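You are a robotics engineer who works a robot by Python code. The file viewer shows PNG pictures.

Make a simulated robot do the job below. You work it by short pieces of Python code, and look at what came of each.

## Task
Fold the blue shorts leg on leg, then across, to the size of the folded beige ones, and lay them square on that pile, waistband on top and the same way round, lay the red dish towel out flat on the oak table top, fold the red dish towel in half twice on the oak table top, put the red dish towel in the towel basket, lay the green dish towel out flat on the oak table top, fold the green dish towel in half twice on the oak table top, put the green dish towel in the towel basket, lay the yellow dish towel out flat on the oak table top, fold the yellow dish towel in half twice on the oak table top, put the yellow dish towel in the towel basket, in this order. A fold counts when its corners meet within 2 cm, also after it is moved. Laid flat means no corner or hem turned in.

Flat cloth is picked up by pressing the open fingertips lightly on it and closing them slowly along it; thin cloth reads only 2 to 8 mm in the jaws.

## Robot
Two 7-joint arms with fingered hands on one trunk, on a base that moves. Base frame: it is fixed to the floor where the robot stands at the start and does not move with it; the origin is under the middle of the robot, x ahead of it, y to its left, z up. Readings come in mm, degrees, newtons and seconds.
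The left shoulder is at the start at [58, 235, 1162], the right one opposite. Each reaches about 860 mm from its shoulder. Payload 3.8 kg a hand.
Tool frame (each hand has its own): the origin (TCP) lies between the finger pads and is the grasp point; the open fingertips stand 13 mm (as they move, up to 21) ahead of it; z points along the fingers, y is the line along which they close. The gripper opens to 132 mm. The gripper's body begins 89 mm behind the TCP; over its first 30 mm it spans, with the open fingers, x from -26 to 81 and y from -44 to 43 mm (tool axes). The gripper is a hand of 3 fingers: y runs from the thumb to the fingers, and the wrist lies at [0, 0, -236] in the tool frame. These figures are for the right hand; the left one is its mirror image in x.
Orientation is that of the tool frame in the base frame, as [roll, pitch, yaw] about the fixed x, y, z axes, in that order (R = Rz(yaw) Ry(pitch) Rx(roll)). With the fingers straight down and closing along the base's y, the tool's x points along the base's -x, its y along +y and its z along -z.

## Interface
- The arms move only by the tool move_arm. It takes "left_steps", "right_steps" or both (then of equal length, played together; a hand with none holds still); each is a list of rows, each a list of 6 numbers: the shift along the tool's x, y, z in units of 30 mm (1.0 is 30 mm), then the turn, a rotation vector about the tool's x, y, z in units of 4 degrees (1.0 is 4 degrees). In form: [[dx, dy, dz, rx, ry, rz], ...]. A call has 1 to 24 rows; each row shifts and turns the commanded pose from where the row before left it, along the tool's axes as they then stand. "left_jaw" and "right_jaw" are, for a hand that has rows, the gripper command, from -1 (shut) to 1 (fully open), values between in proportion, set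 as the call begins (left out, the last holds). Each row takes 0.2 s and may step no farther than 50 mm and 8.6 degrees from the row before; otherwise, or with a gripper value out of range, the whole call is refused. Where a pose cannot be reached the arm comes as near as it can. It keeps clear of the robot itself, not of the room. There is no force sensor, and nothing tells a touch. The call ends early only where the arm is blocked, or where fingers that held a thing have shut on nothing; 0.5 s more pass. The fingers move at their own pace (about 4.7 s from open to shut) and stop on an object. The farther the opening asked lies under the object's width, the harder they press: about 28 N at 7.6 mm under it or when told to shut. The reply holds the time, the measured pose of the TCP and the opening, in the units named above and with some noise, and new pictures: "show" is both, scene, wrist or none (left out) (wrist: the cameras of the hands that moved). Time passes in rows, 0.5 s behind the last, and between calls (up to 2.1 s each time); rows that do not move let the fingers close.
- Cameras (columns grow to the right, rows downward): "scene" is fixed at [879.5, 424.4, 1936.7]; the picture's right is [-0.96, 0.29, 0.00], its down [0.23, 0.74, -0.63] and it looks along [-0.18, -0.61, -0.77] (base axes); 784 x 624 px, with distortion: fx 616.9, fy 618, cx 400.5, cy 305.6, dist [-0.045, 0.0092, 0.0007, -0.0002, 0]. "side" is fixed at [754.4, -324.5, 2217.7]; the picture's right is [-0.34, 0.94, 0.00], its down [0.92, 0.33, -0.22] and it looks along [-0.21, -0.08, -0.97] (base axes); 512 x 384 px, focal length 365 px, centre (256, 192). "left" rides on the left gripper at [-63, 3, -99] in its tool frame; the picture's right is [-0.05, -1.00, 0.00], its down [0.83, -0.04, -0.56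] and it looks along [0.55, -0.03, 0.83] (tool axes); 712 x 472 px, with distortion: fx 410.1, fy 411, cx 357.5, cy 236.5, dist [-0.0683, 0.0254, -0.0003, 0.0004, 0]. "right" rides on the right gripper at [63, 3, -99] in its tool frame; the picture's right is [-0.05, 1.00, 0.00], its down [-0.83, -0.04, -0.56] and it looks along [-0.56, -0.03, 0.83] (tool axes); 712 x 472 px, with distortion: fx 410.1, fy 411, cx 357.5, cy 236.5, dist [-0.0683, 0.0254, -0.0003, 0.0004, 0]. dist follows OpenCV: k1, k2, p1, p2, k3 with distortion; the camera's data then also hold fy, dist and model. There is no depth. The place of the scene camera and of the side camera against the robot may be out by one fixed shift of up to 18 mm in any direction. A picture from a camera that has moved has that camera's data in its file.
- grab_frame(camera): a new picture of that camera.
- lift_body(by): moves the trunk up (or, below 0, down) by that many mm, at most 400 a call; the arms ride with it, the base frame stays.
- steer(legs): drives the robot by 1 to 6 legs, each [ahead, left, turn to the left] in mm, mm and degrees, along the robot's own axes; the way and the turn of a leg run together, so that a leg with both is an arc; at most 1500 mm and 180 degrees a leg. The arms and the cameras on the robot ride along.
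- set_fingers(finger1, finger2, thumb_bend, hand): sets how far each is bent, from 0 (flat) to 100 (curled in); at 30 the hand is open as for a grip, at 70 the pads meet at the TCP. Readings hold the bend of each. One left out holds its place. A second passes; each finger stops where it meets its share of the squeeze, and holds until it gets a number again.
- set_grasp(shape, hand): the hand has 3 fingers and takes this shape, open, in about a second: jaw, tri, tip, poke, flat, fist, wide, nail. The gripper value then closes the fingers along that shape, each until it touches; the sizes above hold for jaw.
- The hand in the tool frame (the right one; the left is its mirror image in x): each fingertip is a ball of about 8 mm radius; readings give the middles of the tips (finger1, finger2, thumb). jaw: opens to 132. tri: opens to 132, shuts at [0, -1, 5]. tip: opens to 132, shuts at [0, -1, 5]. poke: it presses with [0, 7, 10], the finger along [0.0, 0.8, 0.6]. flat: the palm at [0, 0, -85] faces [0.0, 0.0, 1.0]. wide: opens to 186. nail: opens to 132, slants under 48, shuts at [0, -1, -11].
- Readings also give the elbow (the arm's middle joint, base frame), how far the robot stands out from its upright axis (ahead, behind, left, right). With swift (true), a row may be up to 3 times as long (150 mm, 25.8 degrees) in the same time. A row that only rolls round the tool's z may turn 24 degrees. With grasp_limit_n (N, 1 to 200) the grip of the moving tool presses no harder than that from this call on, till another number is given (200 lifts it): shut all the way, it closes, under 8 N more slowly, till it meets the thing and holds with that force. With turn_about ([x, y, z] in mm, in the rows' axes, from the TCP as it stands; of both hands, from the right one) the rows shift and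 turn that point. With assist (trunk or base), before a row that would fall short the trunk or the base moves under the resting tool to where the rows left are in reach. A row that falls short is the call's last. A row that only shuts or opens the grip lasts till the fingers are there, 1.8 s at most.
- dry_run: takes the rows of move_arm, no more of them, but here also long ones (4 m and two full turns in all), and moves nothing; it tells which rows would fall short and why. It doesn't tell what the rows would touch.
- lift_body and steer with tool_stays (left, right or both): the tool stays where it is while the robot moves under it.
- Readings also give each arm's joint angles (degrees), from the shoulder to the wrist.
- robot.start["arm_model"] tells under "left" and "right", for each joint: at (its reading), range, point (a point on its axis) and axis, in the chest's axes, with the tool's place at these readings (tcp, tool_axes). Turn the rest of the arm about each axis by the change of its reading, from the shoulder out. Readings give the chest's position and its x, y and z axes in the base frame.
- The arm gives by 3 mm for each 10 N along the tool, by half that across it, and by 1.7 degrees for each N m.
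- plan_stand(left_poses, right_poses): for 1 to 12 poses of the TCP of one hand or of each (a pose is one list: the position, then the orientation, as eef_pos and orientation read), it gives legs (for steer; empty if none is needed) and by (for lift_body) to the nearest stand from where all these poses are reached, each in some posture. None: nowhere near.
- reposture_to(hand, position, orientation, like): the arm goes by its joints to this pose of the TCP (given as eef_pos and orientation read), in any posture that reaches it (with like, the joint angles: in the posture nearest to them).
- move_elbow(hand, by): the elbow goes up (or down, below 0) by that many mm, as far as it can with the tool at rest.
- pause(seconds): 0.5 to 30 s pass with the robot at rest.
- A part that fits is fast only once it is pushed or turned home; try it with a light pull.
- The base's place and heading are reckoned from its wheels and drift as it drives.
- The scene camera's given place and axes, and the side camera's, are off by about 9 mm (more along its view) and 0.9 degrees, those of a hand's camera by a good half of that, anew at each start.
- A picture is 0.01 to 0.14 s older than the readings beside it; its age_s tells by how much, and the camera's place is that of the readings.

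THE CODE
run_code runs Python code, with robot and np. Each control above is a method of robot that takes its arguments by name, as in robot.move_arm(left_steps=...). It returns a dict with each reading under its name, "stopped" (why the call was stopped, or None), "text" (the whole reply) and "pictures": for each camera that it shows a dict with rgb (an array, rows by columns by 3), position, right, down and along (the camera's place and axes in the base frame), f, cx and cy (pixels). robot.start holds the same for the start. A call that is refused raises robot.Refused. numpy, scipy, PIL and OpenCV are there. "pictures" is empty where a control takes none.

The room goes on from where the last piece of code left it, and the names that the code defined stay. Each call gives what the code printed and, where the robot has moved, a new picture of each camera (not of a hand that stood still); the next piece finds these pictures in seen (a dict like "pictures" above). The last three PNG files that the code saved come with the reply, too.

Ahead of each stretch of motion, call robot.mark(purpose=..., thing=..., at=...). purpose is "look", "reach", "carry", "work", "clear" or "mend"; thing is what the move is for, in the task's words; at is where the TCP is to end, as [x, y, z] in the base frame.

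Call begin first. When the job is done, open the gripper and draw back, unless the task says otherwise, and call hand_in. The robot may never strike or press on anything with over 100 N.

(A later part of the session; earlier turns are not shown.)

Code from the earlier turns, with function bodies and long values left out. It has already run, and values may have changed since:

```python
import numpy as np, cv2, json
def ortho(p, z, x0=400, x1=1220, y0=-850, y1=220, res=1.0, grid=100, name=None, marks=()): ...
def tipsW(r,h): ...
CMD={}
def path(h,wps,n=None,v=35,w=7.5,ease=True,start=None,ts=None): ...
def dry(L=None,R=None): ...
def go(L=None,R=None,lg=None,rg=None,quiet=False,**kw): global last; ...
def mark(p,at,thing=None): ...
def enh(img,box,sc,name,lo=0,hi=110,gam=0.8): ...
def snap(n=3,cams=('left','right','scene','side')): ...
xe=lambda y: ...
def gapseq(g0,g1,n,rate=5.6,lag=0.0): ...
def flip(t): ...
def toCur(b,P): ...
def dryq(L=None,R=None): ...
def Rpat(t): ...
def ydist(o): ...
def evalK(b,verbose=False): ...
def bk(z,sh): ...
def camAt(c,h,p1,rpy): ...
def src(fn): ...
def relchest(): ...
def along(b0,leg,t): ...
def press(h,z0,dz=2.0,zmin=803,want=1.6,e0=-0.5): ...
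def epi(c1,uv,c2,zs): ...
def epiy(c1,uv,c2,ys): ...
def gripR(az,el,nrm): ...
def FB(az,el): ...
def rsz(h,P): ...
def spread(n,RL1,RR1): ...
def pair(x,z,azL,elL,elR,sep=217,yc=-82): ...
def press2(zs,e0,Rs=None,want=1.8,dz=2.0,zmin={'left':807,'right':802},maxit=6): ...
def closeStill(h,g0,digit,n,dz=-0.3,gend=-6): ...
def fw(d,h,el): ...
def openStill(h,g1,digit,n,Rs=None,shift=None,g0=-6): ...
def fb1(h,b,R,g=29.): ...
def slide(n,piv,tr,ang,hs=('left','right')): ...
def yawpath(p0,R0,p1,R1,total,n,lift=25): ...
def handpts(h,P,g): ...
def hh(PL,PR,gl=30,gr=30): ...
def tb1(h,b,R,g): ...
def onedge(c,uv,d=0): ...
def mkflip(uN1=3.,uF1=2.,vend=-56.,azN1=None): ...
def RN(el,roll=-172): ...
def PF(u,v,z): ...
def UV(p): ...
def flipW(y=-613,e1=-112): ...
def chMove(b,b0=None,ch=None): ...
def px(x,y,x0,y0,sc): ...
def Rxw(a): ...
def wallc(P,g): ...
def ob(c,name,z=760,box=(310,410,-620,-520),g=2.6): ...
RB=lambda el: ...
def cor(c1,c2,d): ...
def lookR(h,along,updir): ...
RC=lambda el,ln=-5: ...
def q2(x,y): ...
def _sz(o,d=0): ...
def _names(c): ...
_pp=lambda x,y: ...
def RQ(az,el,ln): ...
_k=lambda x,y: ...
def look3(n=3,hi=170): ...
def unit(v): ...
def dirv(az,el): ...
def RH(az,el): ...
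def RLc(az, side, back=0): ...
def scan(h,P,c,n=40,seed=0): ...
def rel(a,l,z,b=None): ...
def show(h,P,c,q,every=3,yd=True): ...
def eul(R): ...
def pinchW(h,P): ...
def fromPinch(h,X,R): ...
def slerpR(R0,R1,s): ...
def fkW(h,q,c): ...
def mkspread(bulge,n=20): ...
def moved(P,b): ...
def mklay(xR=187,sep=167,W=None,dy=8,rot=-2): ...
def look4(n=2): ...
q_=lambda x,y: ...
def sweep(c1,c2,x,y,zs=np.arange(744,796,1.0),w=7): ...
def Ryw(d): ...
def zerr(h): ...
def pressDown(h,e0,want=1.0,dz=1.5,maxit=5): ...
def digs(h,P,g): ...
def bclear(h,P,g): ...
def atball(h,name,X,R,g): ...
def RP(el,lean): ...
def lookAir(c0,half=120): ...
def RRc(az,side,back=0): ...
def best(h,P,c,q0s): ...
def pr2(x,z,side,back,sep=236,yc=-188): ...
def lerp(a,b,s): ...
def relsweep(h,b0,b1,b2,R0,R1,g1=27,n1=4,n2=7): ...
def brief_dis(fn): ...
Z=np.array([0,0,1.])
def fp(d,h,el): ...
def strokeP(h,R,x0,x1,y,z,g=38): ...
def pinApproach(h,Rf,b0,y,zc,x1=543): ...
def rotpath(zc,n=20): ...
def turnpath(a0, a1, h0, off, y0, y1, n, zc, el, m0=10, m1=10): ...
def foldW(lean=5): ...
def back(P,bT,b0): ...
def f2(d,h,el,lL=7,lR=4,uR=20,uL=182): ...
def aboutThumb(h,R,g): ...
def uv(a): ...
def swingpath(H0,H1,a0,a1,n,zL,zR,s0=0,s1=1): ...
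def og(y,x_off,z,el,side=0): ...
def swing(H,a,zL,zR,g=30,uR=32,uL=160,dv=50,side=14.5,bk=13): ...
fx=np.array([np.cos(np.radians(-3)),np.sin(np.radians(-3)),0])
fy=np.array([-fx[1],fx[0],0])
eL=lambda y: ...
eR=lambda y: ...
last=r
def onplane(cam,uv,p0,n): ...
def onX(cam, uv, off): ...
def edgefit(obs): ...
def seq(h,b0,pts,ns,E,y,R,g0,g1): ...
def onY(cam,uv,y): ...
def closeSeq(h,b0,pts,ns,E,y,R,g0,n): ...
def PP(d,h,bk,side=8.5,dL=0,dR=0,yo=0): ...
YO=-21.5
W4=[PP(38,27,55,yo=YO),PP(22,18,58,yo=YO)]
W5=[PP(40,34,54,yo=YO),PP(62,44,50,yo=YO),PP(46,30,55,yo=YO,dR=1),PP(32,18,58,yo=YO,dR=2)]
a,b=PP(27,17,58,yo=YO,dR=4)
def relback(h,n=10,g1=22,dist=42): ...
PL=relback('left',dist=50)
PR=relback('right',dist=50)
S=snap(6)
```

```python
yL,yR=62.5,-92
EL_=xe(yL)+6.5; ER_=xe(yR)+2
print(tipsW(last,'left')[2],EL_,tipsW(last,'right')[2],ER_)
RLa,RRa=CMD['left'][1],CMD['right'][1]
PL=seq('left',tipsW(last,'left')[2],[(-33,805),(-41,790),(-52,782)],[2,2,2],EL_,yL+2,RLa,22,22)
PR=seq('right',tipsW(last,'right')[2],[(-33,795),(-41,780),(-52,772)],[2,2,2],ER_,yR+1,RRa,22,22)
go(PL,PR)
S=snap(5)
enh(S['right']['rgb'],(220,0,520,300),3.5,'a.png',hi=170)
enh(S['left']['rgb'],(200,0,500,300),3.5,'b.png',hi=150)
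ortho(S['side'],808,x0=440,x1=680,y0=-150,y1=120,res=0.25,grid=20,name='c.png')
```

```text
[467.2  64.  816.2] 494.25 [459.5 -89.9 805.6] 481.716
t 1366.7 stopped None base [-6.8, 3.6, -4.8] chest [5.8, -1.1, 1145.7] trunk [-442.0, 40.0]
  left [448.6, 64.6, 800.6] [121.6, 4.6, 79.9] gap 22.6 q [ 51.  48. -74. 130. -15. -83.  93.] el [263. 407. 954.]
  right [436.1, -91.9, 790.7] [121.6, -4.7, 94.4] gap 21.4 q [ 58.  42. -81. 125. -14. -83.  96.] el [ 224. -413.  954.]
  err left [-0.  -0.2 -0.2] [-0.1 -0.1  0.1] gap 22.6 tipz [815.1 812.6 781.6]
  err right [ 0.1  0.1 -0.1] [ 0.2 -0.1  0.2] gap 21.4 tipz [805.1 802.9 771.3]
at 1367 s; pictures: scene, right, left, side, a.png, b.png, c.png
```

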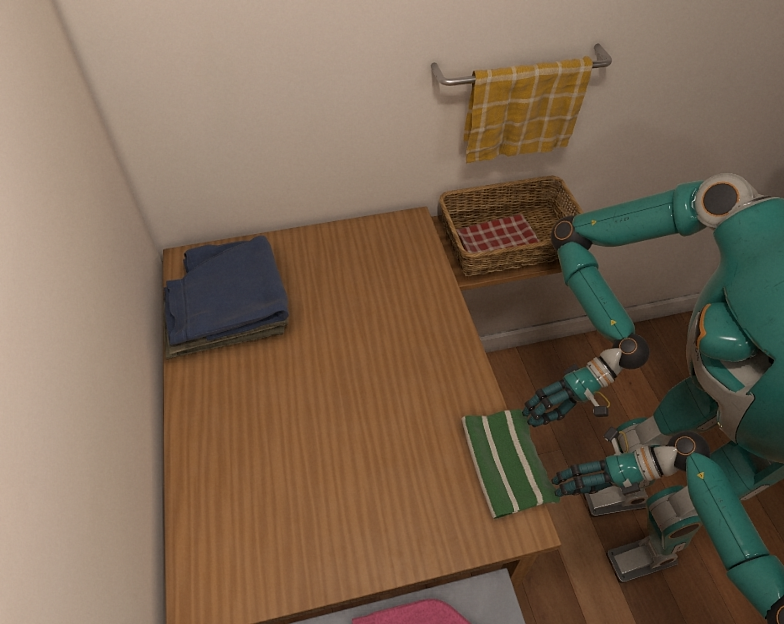

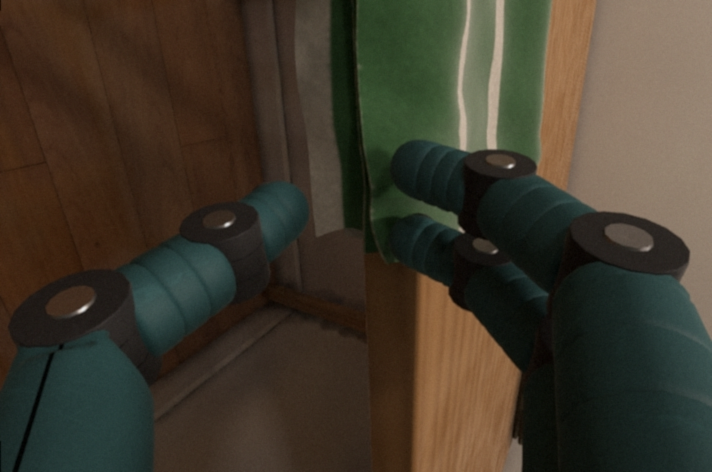

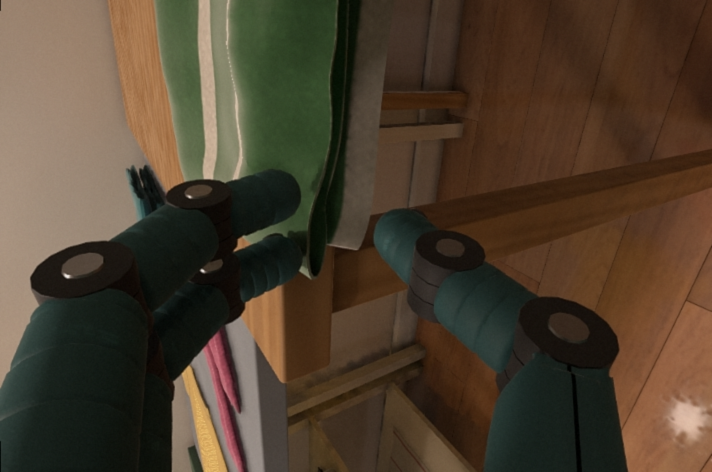

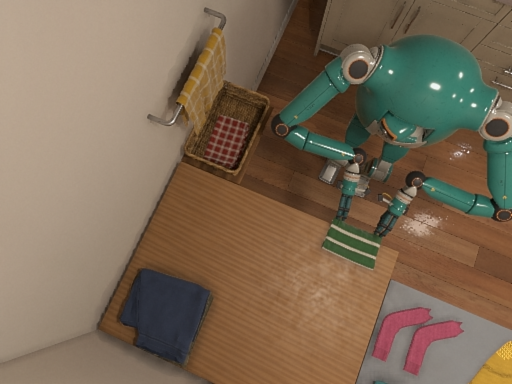

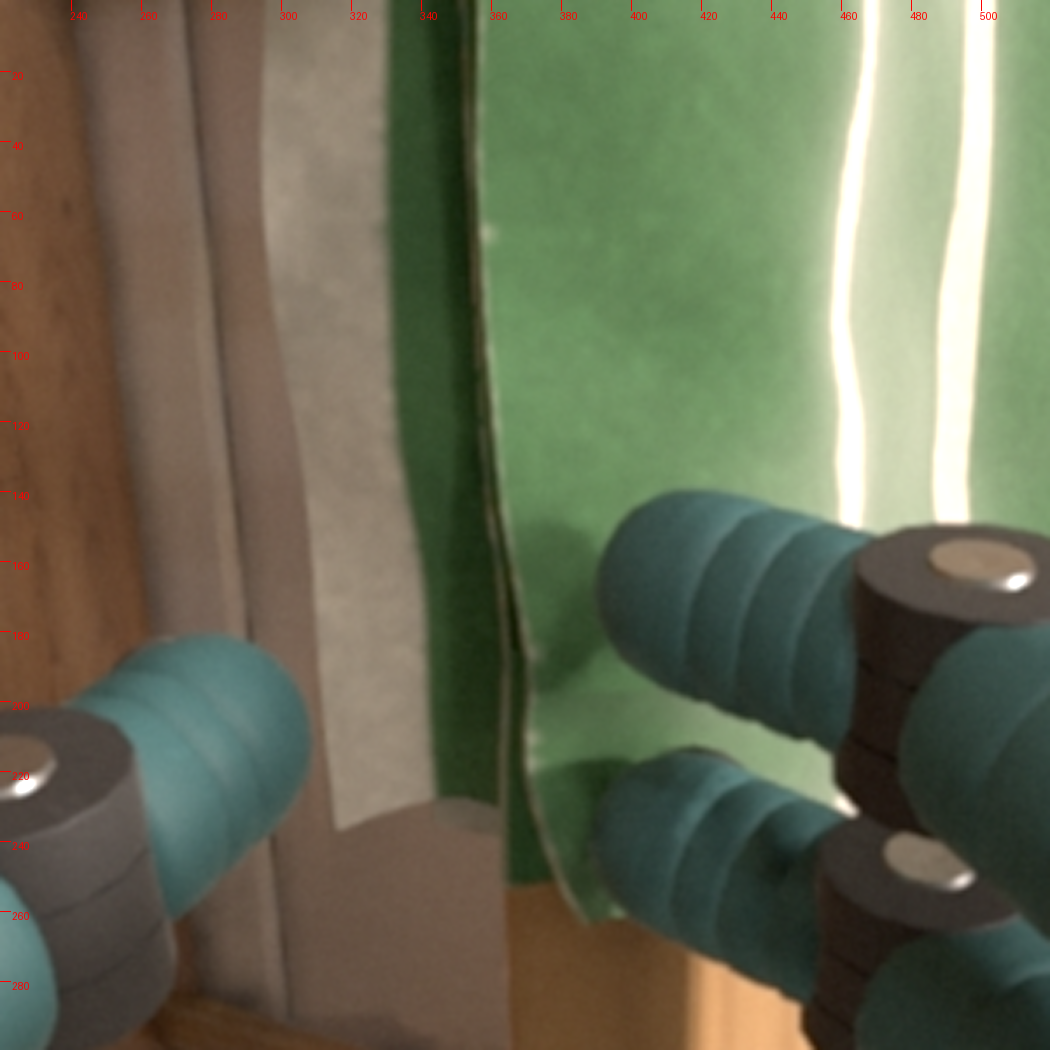

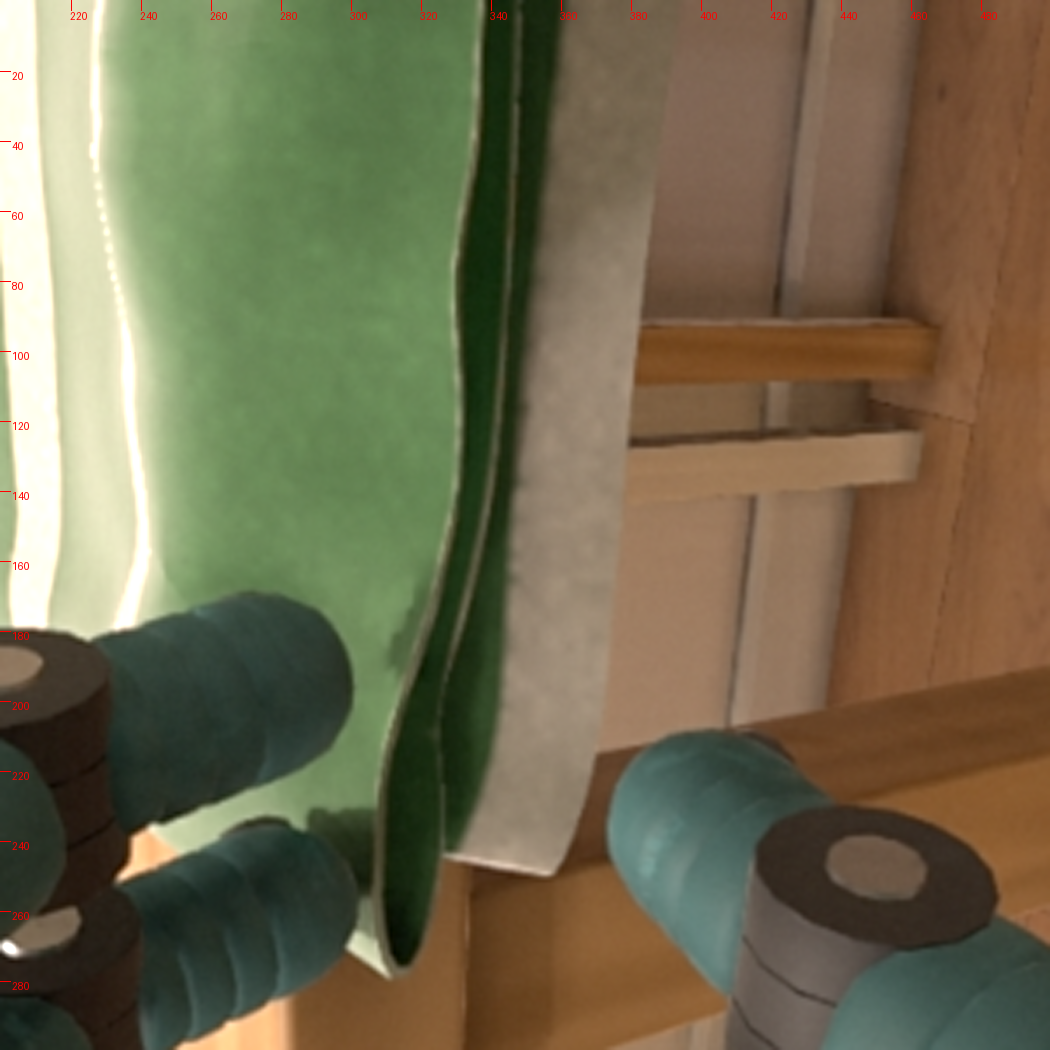

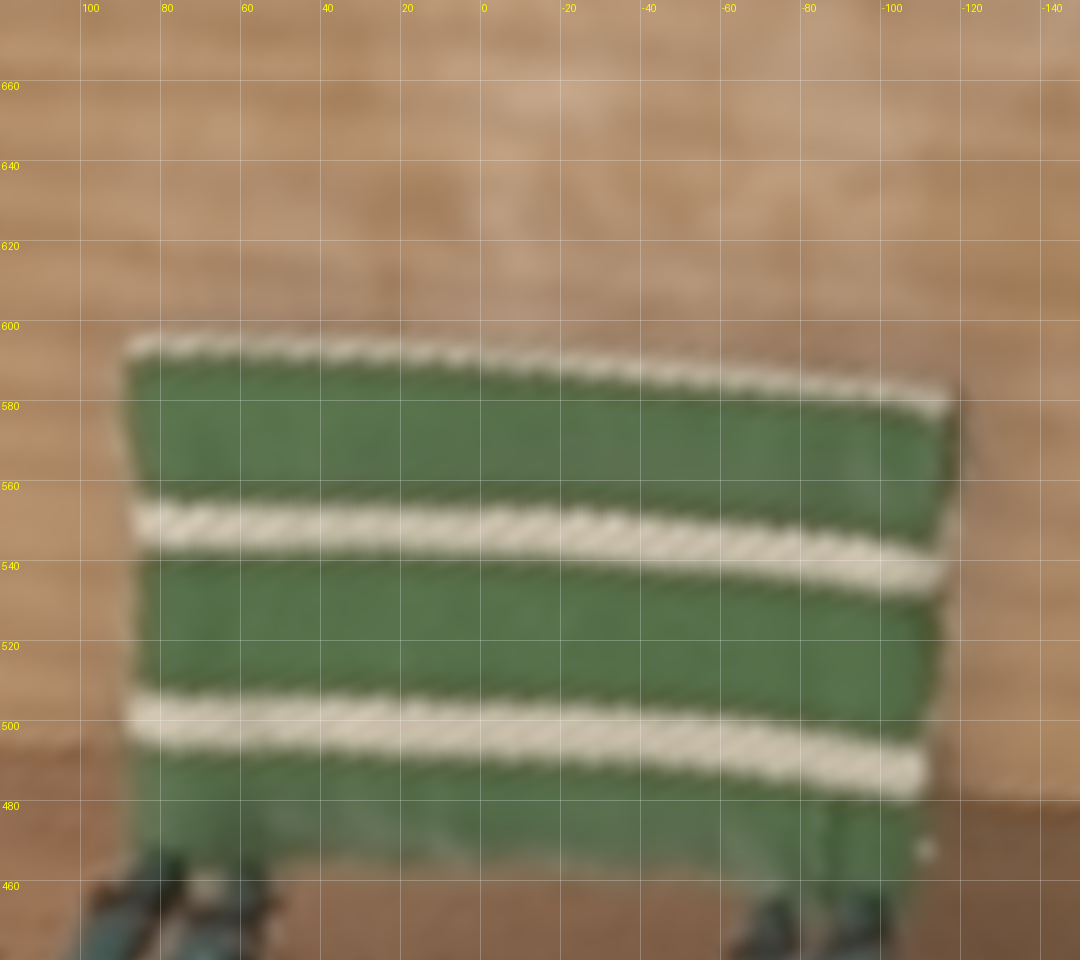

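```python
RLt=RLc(-3,12,20); RRt=RRc(-3,12,20)
yl,yr=50,-88
def tp(h,d,z,R,y,g=22): return tb1(h,[xe(y)+(6.5 if h=='left' else 2)+d,y,z],R,g)
PL=path('left',[tp('left',-56,815,RLc(-3,10,48),62),tp('left',-30,850,RLc(-3,12,34),58),tp('left',45,850,RLt,52),tp('left',55,822,RLt,yl)],n=14)
PR=path('right',[tp('right',-56,806,RRc(-3,10,48),-92),tp('right',-30,843,RRc(-3,12,34),-92),tp('right',45,843,RRt,-89),tp('right',55,815,RRt,yr)],n=14)
print(rsz('left',PL),min(hh(PL,PR,22,22)))
if dry(PL,PR):
    mark('mend',PR[-1][0])
    go(PL,PR)
    e0={h:zerr(h) for h in('left','right')}; print(e0)
    zs={'left':CMD['left'][0][2]-8,'right':CMD['right'][0][2]-8}
    press2(zs,e0,Rs={'left':RLt,'right':RRt},want=1.5,dz=2.0,zmin={'left':815,'right':808})
    print(tipsW(last,'left'),tipsW(last,'right'))
```

```text
([6, 12, 11, 10, 13, 13, 12, 13, 19, 21, 18, 11, 17, 11], [1.8, 3.6, 3.6, 3.6, 3.6, 3.6, 3.6, 3.1, 3.0, 3.0, 3.0, 2.3, 0.0, 0.0]) 14
every row is in reach
t 1370.0 stopped None base [-6.8, 3.6, -4.8] chest [5.7, -1.2, 1145.9] trunk [-442.0, 40.0]
  left [564.8, 49.9, 833.5] [159.6, 11.4, 82.9] gap 22.6 q [ 73.  48. -55.  98.  58. -74.  63.] el [ 344.  365. 1041.]
  right [553.4, -90.2, 825.2] [159.5, -11.6, 90.9] gap 21.4 q [ 78.  41. -62.  93.  59. -71.  64.] el [ 301. -382. 1047.]
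  err left [-0.4 -0.2  0.7] [-0.1  0.   0.1] gap 22.6 tipz [837.8 832.3 823.3]
  err right [-0.  -0.4 -0.6] [ 0.3 -0.1 -0.3] gap 21.4 tipz [829.8 824.2 814.6]
{'left': np.float64(0.6708840545491057), 'right': np.float64(-0.6291159454507351)}
  err left [-0.   0.   0.4] [-0.1 -0.1  0.2] gap 22.6 tipz [829.6 824.  815.4]
  err right [-0.  -0.2  0.5] [ 0.3 -0.1 -0.3] gap 21.4 tipz [822.9 817.3 807.7]
left 824.8 preload -0.3 tipz [829.6 824.  815.4]
right 817.8 preload 1.1 tipz [822.9 817.3 807.7]
  err left [-0.6  0.   1.9] [-0.1  0.   0.2] gap 22.2 tipz [829.  823.5 814.9]
  err right [-0.1 -0.1  0.8] [ 0.3 -0.1 -0.3] gap 21.8 tipz [822.7 817.1 807.2]
left 822.8 preload 1.2 tipz [829.  823.5 814.9]
right 817.3 preload 1.4 tipz [822.7 817.1 807.2]
[[582.5  37.  829. ]
 [585.4  60.  823.5]
 [548.   49.9 814.9]] [[ 572.1  -78.   822.7]
 [ 573.1 -101.8  817.1]
 [ 536.1  -87.9  807.2]]
at 1371 s; pictures: scene, right, left, side
```

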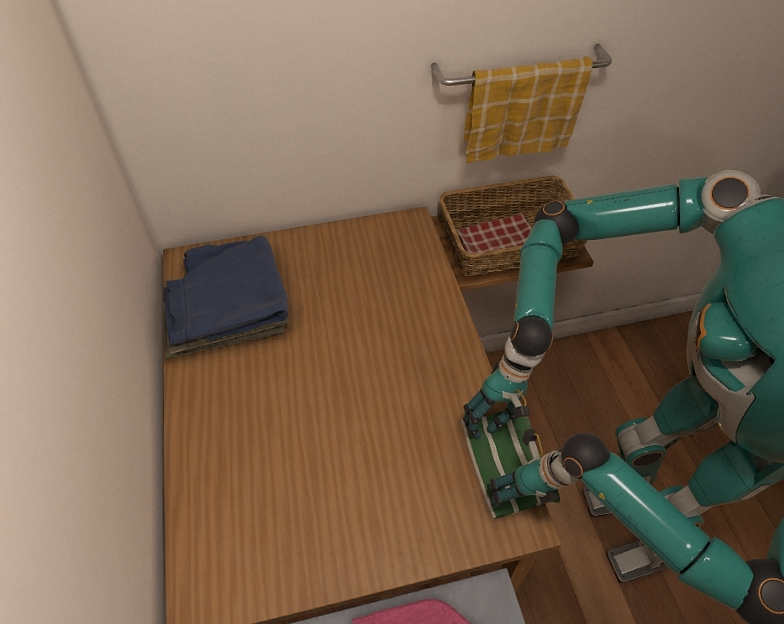

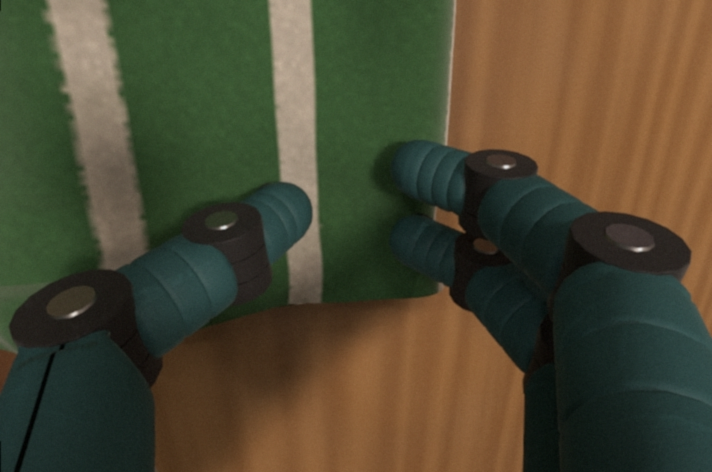

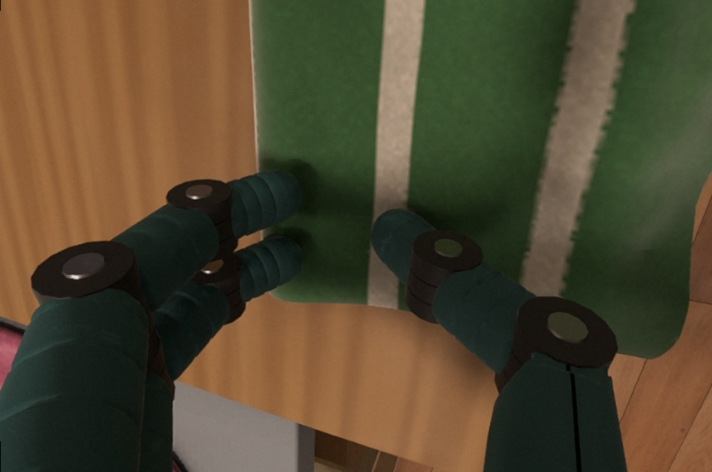

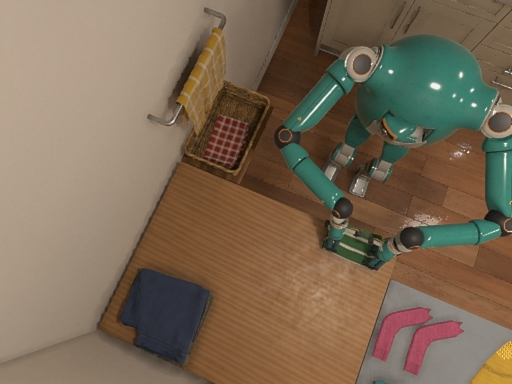

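```python
def shiftP(h,v): return (CMD[h][0]+v,CMD[h][1])
PL=[shiftP('left',-Z*0.7)]; PR=[shiftP('right',-Z*0.7)]
PL+=path('left',[shiftP('left',fx*45-Z*0.7)],n=6,start=PL[-1]); PR+=path('right',[shiftP('right',fx*45-Z*0.7)],n=6,start=PR[-1])
PL+=[PL[-1]]; PR+=[PR[-1]]
PL+=path('left',[shiftP('left',fx*45+Z*20),(CMD['left'][0]+fx*5+Z*62+fy*12,RLc(-3,11,22))],n=6,start=PL[-1])
PR+=path('right',[shiftP('right',fx*45+Z*20),(CMD['right'][0]+fx*5+Z*62-fy*12,RRc(-3,11,22))],n=6,start=PR[-1])
go(PL,PR)
S=snap(6)
ortho(S['right'],803,x0=460,x1=560,y0=-140,y1=-40,res=0.11,grid=10,name='a.png')
ortho(S['left'],810,x0=470,x1=570,y0=10,y1=110,res=0.11,grid=10,name='b.png')
ortho(S['side'],808,x0=440,x1=680,y0=-150,y1=120,res=0.25,grid=20,name='c.png')
```

```text
t 1374.7 stopped None base [-6.8, 3.6, -4.8] chest [5.7, -1.5, 1146.2] trunk [-442.0, 40.0]
  left [570.8, 62.0, 885.3] [157.7, 9.9, 82.7] gap 22.6 q [ 77.  51. -53. 102.  61. -78.  63.] el [ 349.  374. 1069.]
  right [558.6, -102.1, 879.5] [157.7, -10.1, 91.2] gap 21.8 q [ 83.  44. -60.  97.  62. -76.  64.] el [ 305. -392. 1077.]
  err left [-0.   0.2  0.5] [ 0.3  0.  -0.1] gap 22.6 tipz [890.  885.1 873.1]
  err right [ 0.8 -0.   0.2] [-0.1  0.1  0. ] gap 21.8 tipz [884.4 879.4 868. ]
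at 1375 s; pictures: scene, right, left, side, a.png, b.png, c.png
```

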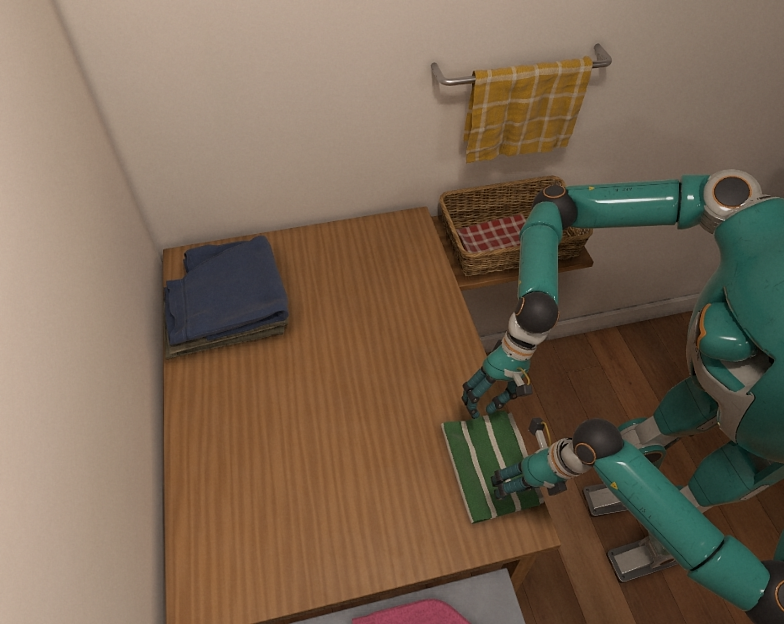

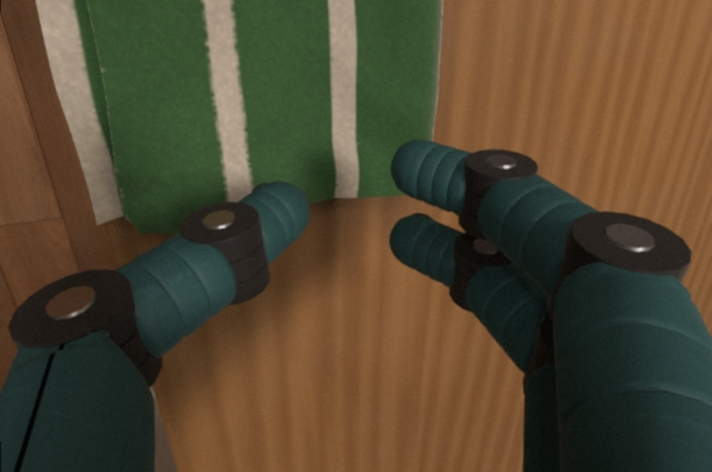

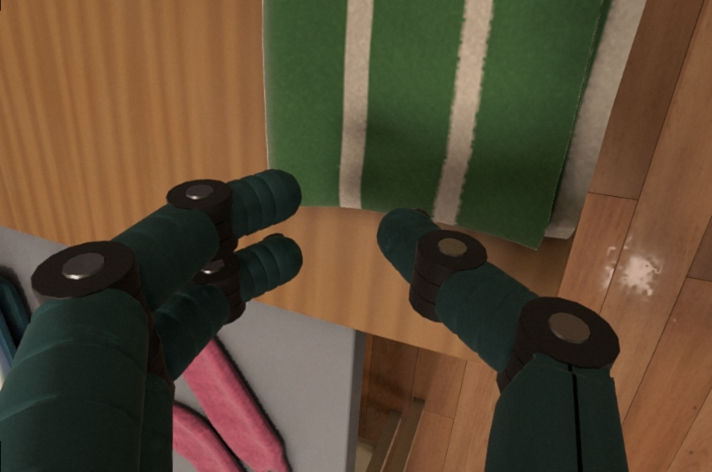

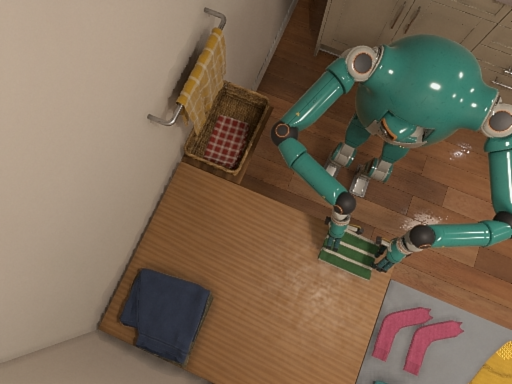

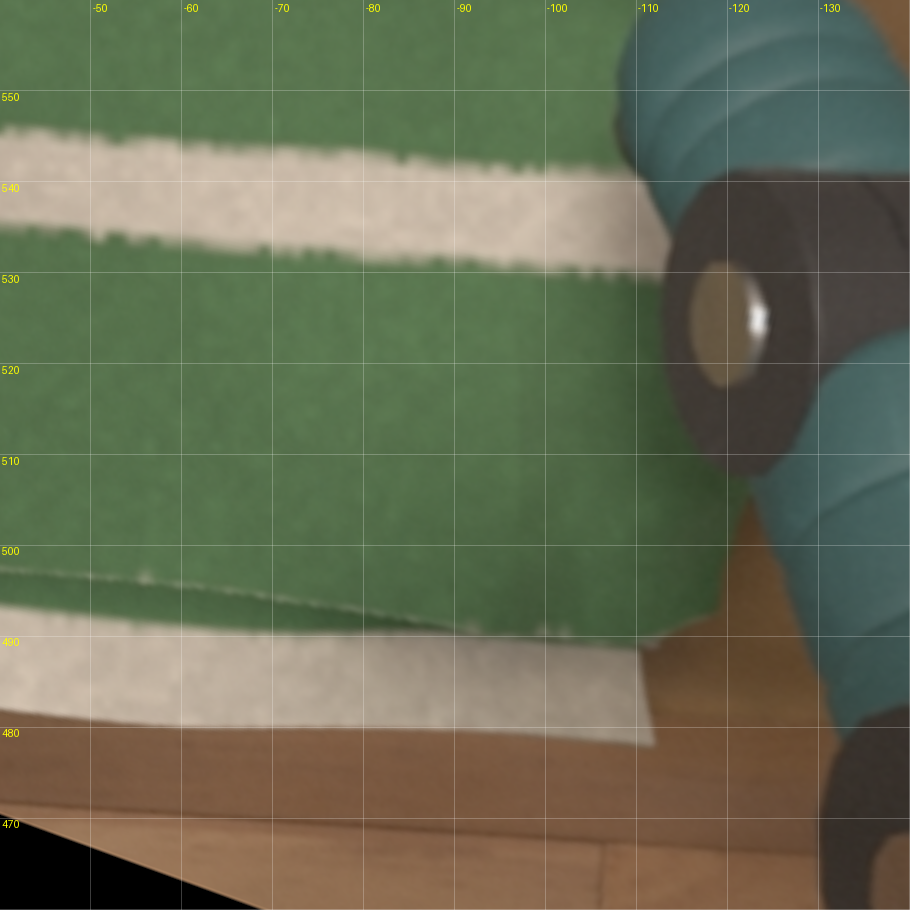

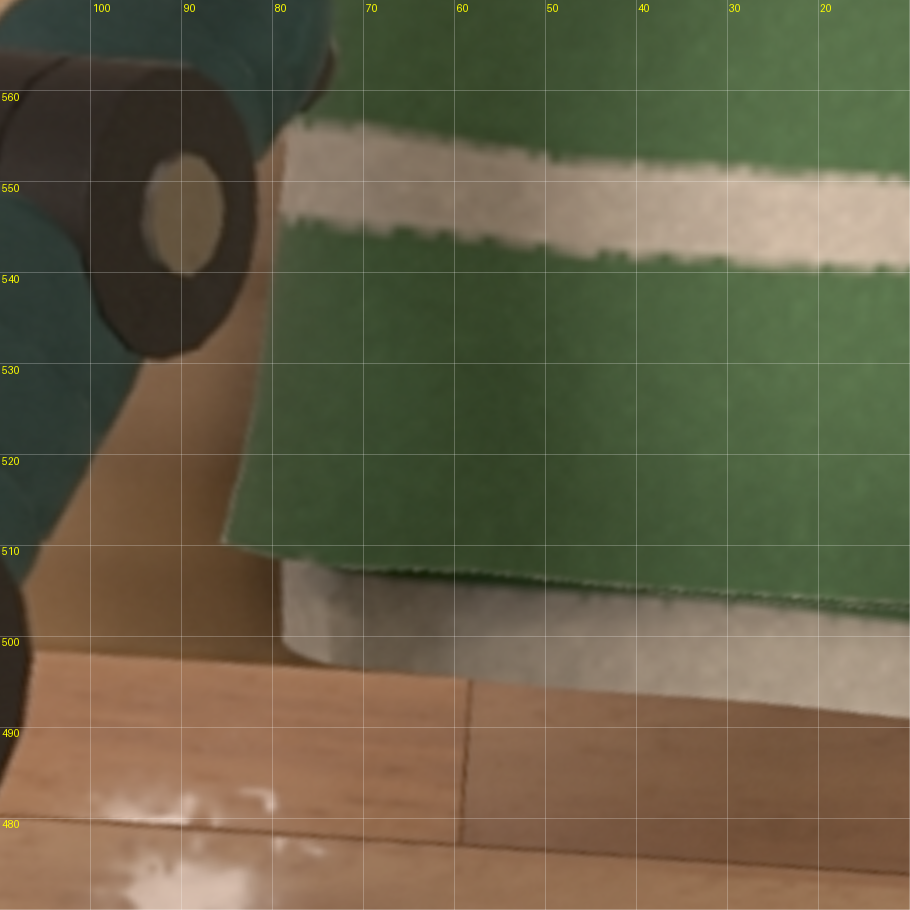

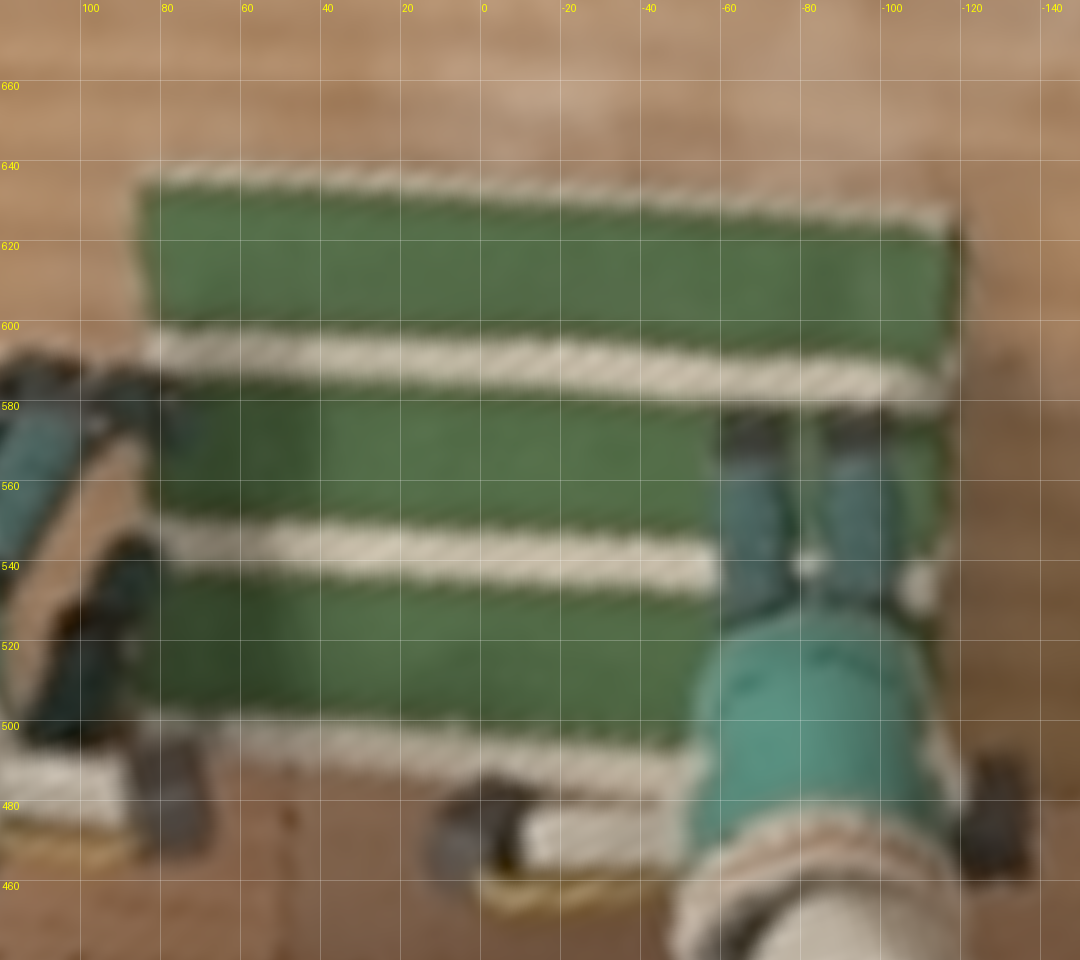

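```python
yl,yr=52,-82
bkA=4.9
RLp=RLc(-3,13.5,bkA); RRp=RRc(-3,13.5,bkA)
tL=np.array([498,yl,0]); tR=np.array([485.5,yr,0])
PL=path('left',[tb1('left',tL+Z*850-fx*2,RLp,58),tb1('left',tL+Z*820,RLp,58)],n=10)
PR=path('right',[tb1('right',tR+Z*843-fx*2,RRp,58),tb1('right',tR+Z*813,RRp,58)],n=10)
print(min(hh(PL,PR,58,58)))
if dry(PL,PR):
    go(PL,PR,lg=58,rg=58)
    print(tipsW(last,'left'),tipsW(last,'right'))
    S=snap(4,('left','right'))
    enh(S['right']['rgb'],(100,60,560,340),2.4,'a.png',hi=170)
    enh(S['left']['rgb'],(150,60,610,340),2.4,'b.png',hi=150)
```

```text
15
every row is in reach
t 1377.0 stopped None base [-6.8, 3.6, -4.8] chest [5.5, -1.4, 1146.4] trunk [-442.0, 40.0]
  left [535.2, 50.8, 828.3] [175.0, 13.5, 85.8] gap 56.9 q [ 75.  46. -54.  91.  74. -80.  57.] el [ 350.  355. 1046.]
  right [522.5, -84.6, 820.0] [175.0, -13.6, 88.0] gap 57.3 q [ 80.  39. -61.  86.  75. -77.  58.] el [ 308. -369. 1051.]
  err left [ 0.4 -0.3  0.7] [-0.  0. -0.] gap 56.9 tipz [829.4 823.9 821.4]
  err right [ 0.3  0.4 -0.6] [ 0.2  0.  -0.2] gap 57.3 tipz [821.1 814.9 812.7]
[[571.   36.1 829.4]
 [572.4  58.7 823.9]
 [497.3  51.6 821.4]] [[559.6 -73.3 821.1]
 [559.6 -97.8 814.9]
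 [484.9 -82.1 812.7]]
at 1377 s; pictures: scene, right, left, side, a.png, b.png
```

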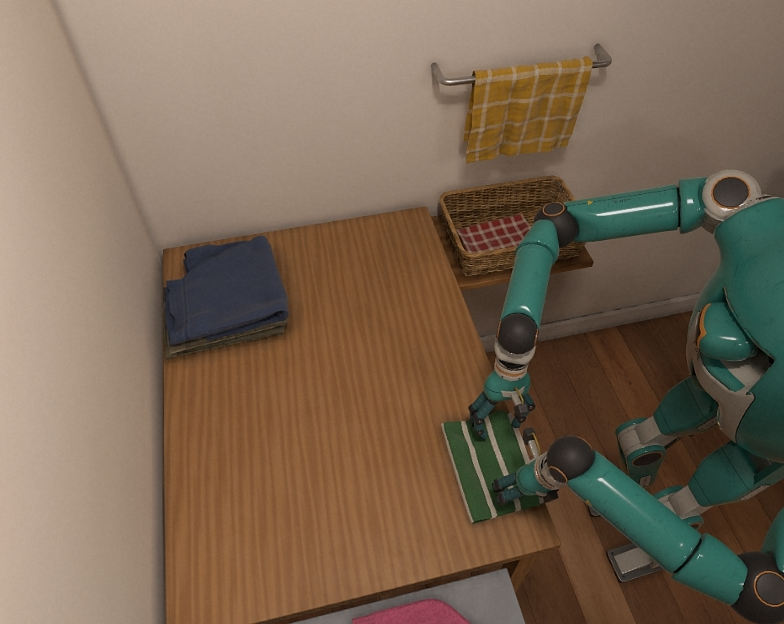

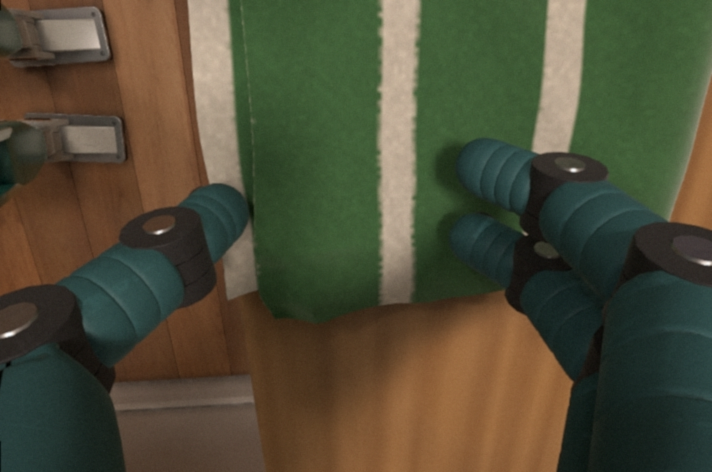

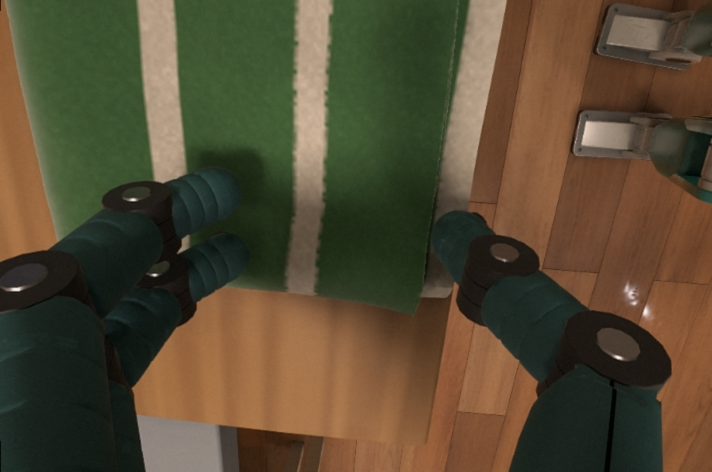

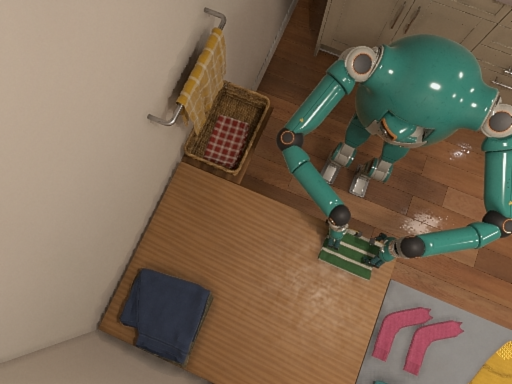

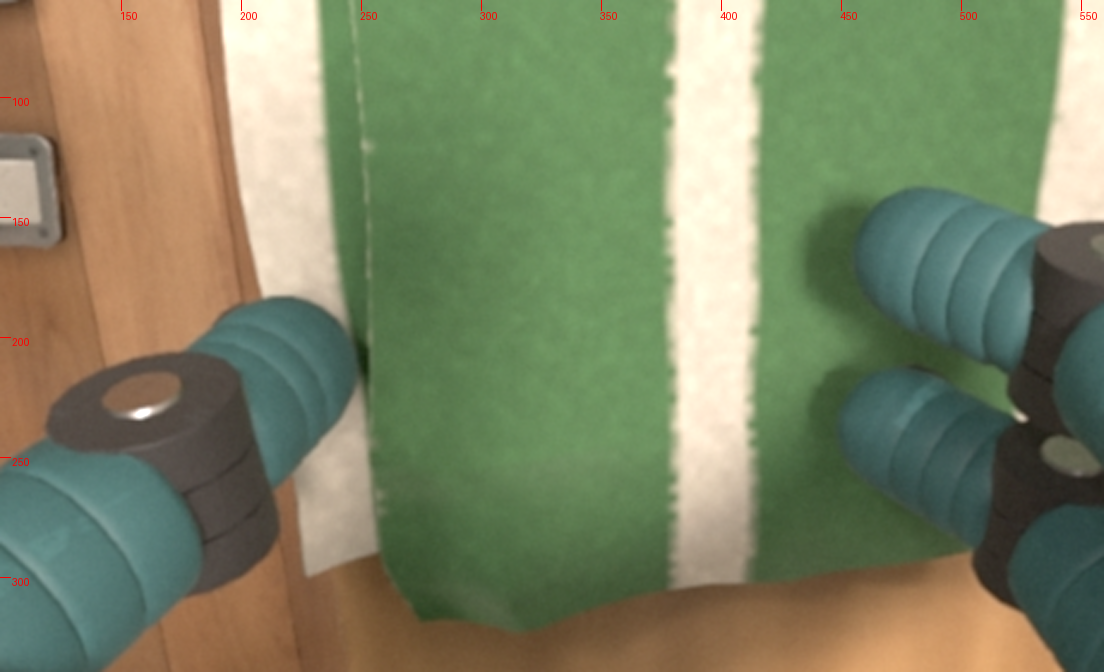

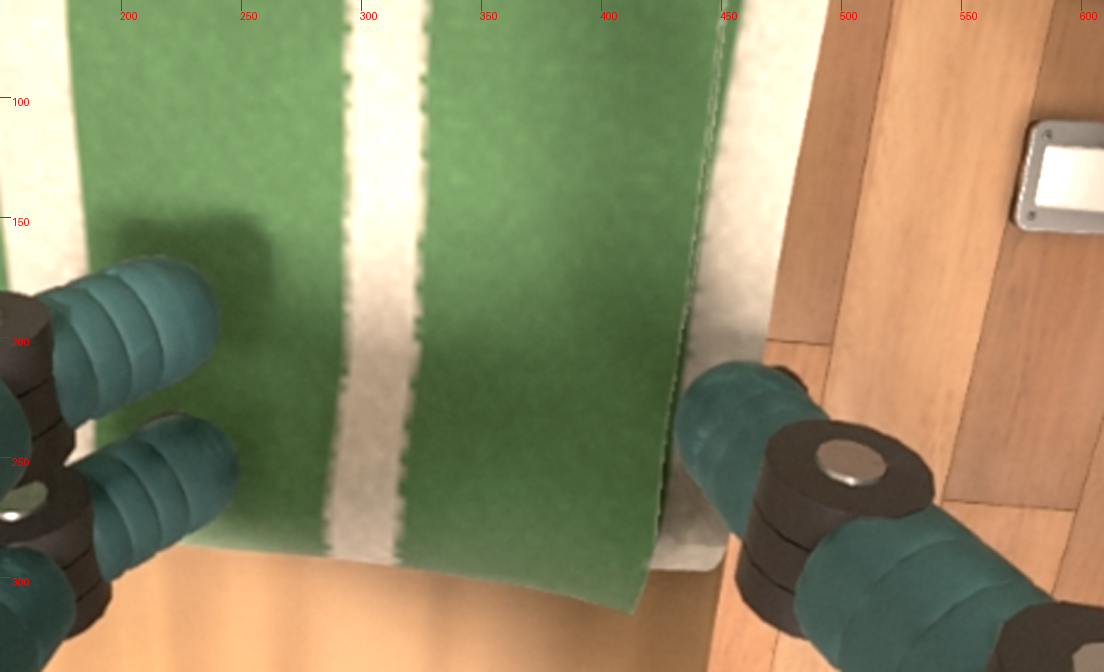

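```python
tL=np.array([498,56,0]); tR=np.array([485.6,-74,0])
PL=path('left',[tb1('left',tL+Z*817,RLp,57)],n=2); PR=path('right',[tb1('right',tR+Z*810,RRp,57)],n=2)
print(hh(PL,PR,57,57))
go(PL,PR,quiet=True)
e0={h:zerr(h) for h in('left','right')}; print(e0)
zs={'left':CMD['left'][0][2]-5.5,'right':CMD['right'][0][2]-5.5}
press2(zs,e0,Rs={'left':RLp,'right':RRp},want=1.5,dz=1.5,zmin={'left':815,'right':808.5})
print(tipsW(last,'left'),tipsW(last,'right'))
Sa=snap(4,('left','right'))
enh(Sa['right']['rgb'],(100,60,560,340),2.4,'a.png',hi=170)
enh(Sa['left']['rgb'],(150,60,610,340),2.4,'b.png',hi=150)
```

```text
[14, 12]
  err left [ 0.1 -0.2  0.1] [-0.   0.   0.1] gap 56.9 tipz [825.8 820.3 817.8]
  err right [ 0.4  0.6 -0.1] [ 0.1 -0.1 -0.1] gap 57.3 tipz [818.6 812.5 810.1]
{'left': np.float64(0.100102725354418), 'right': np.float64(-0.09989727464562748)}
  err left [-0.1  0.   1.1] [-0.1  0.   0.1] gap 56.9 tipz [821.4 815.8 813.6]
  err right [0.  0.8 1.8] [ 0.3  0.1 -0.1] gap 57.3 tipz [814.9 808.7 806.6]
left 819.1 preload 1.0 tipz [821.4 815.8 813.6]
right 812.1 preload 1.9 tipz [814.9 808.7 806.6]
  err left [-0.2  0.   1.5] [-0.1  0.1  0. ] gap 56.9 tipz [821.1 815.5 813.5]
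  err right [-0.1  0.8  1.6] [ 0.3  0.1 -0.1] gap 57.3 tipz [814.7 808.5 806.4]
left 818.5 preload 1.42 tipz [821.1 815.5 813.5]
right 812.1 preload 1.7 tipz [814.7 808.5 806.4]
[[569.9  40.5 821.1]
 [571.3  63.1 815.5]
 [497.2  56.1 813.5]] [[558.8 -64.9 814.7]
 [558.8 -89.4 808.5]
 [484.1 -73.7 806.4]]
at 1379 s; pictures: scene, right, left, side, a.png, b.png
```

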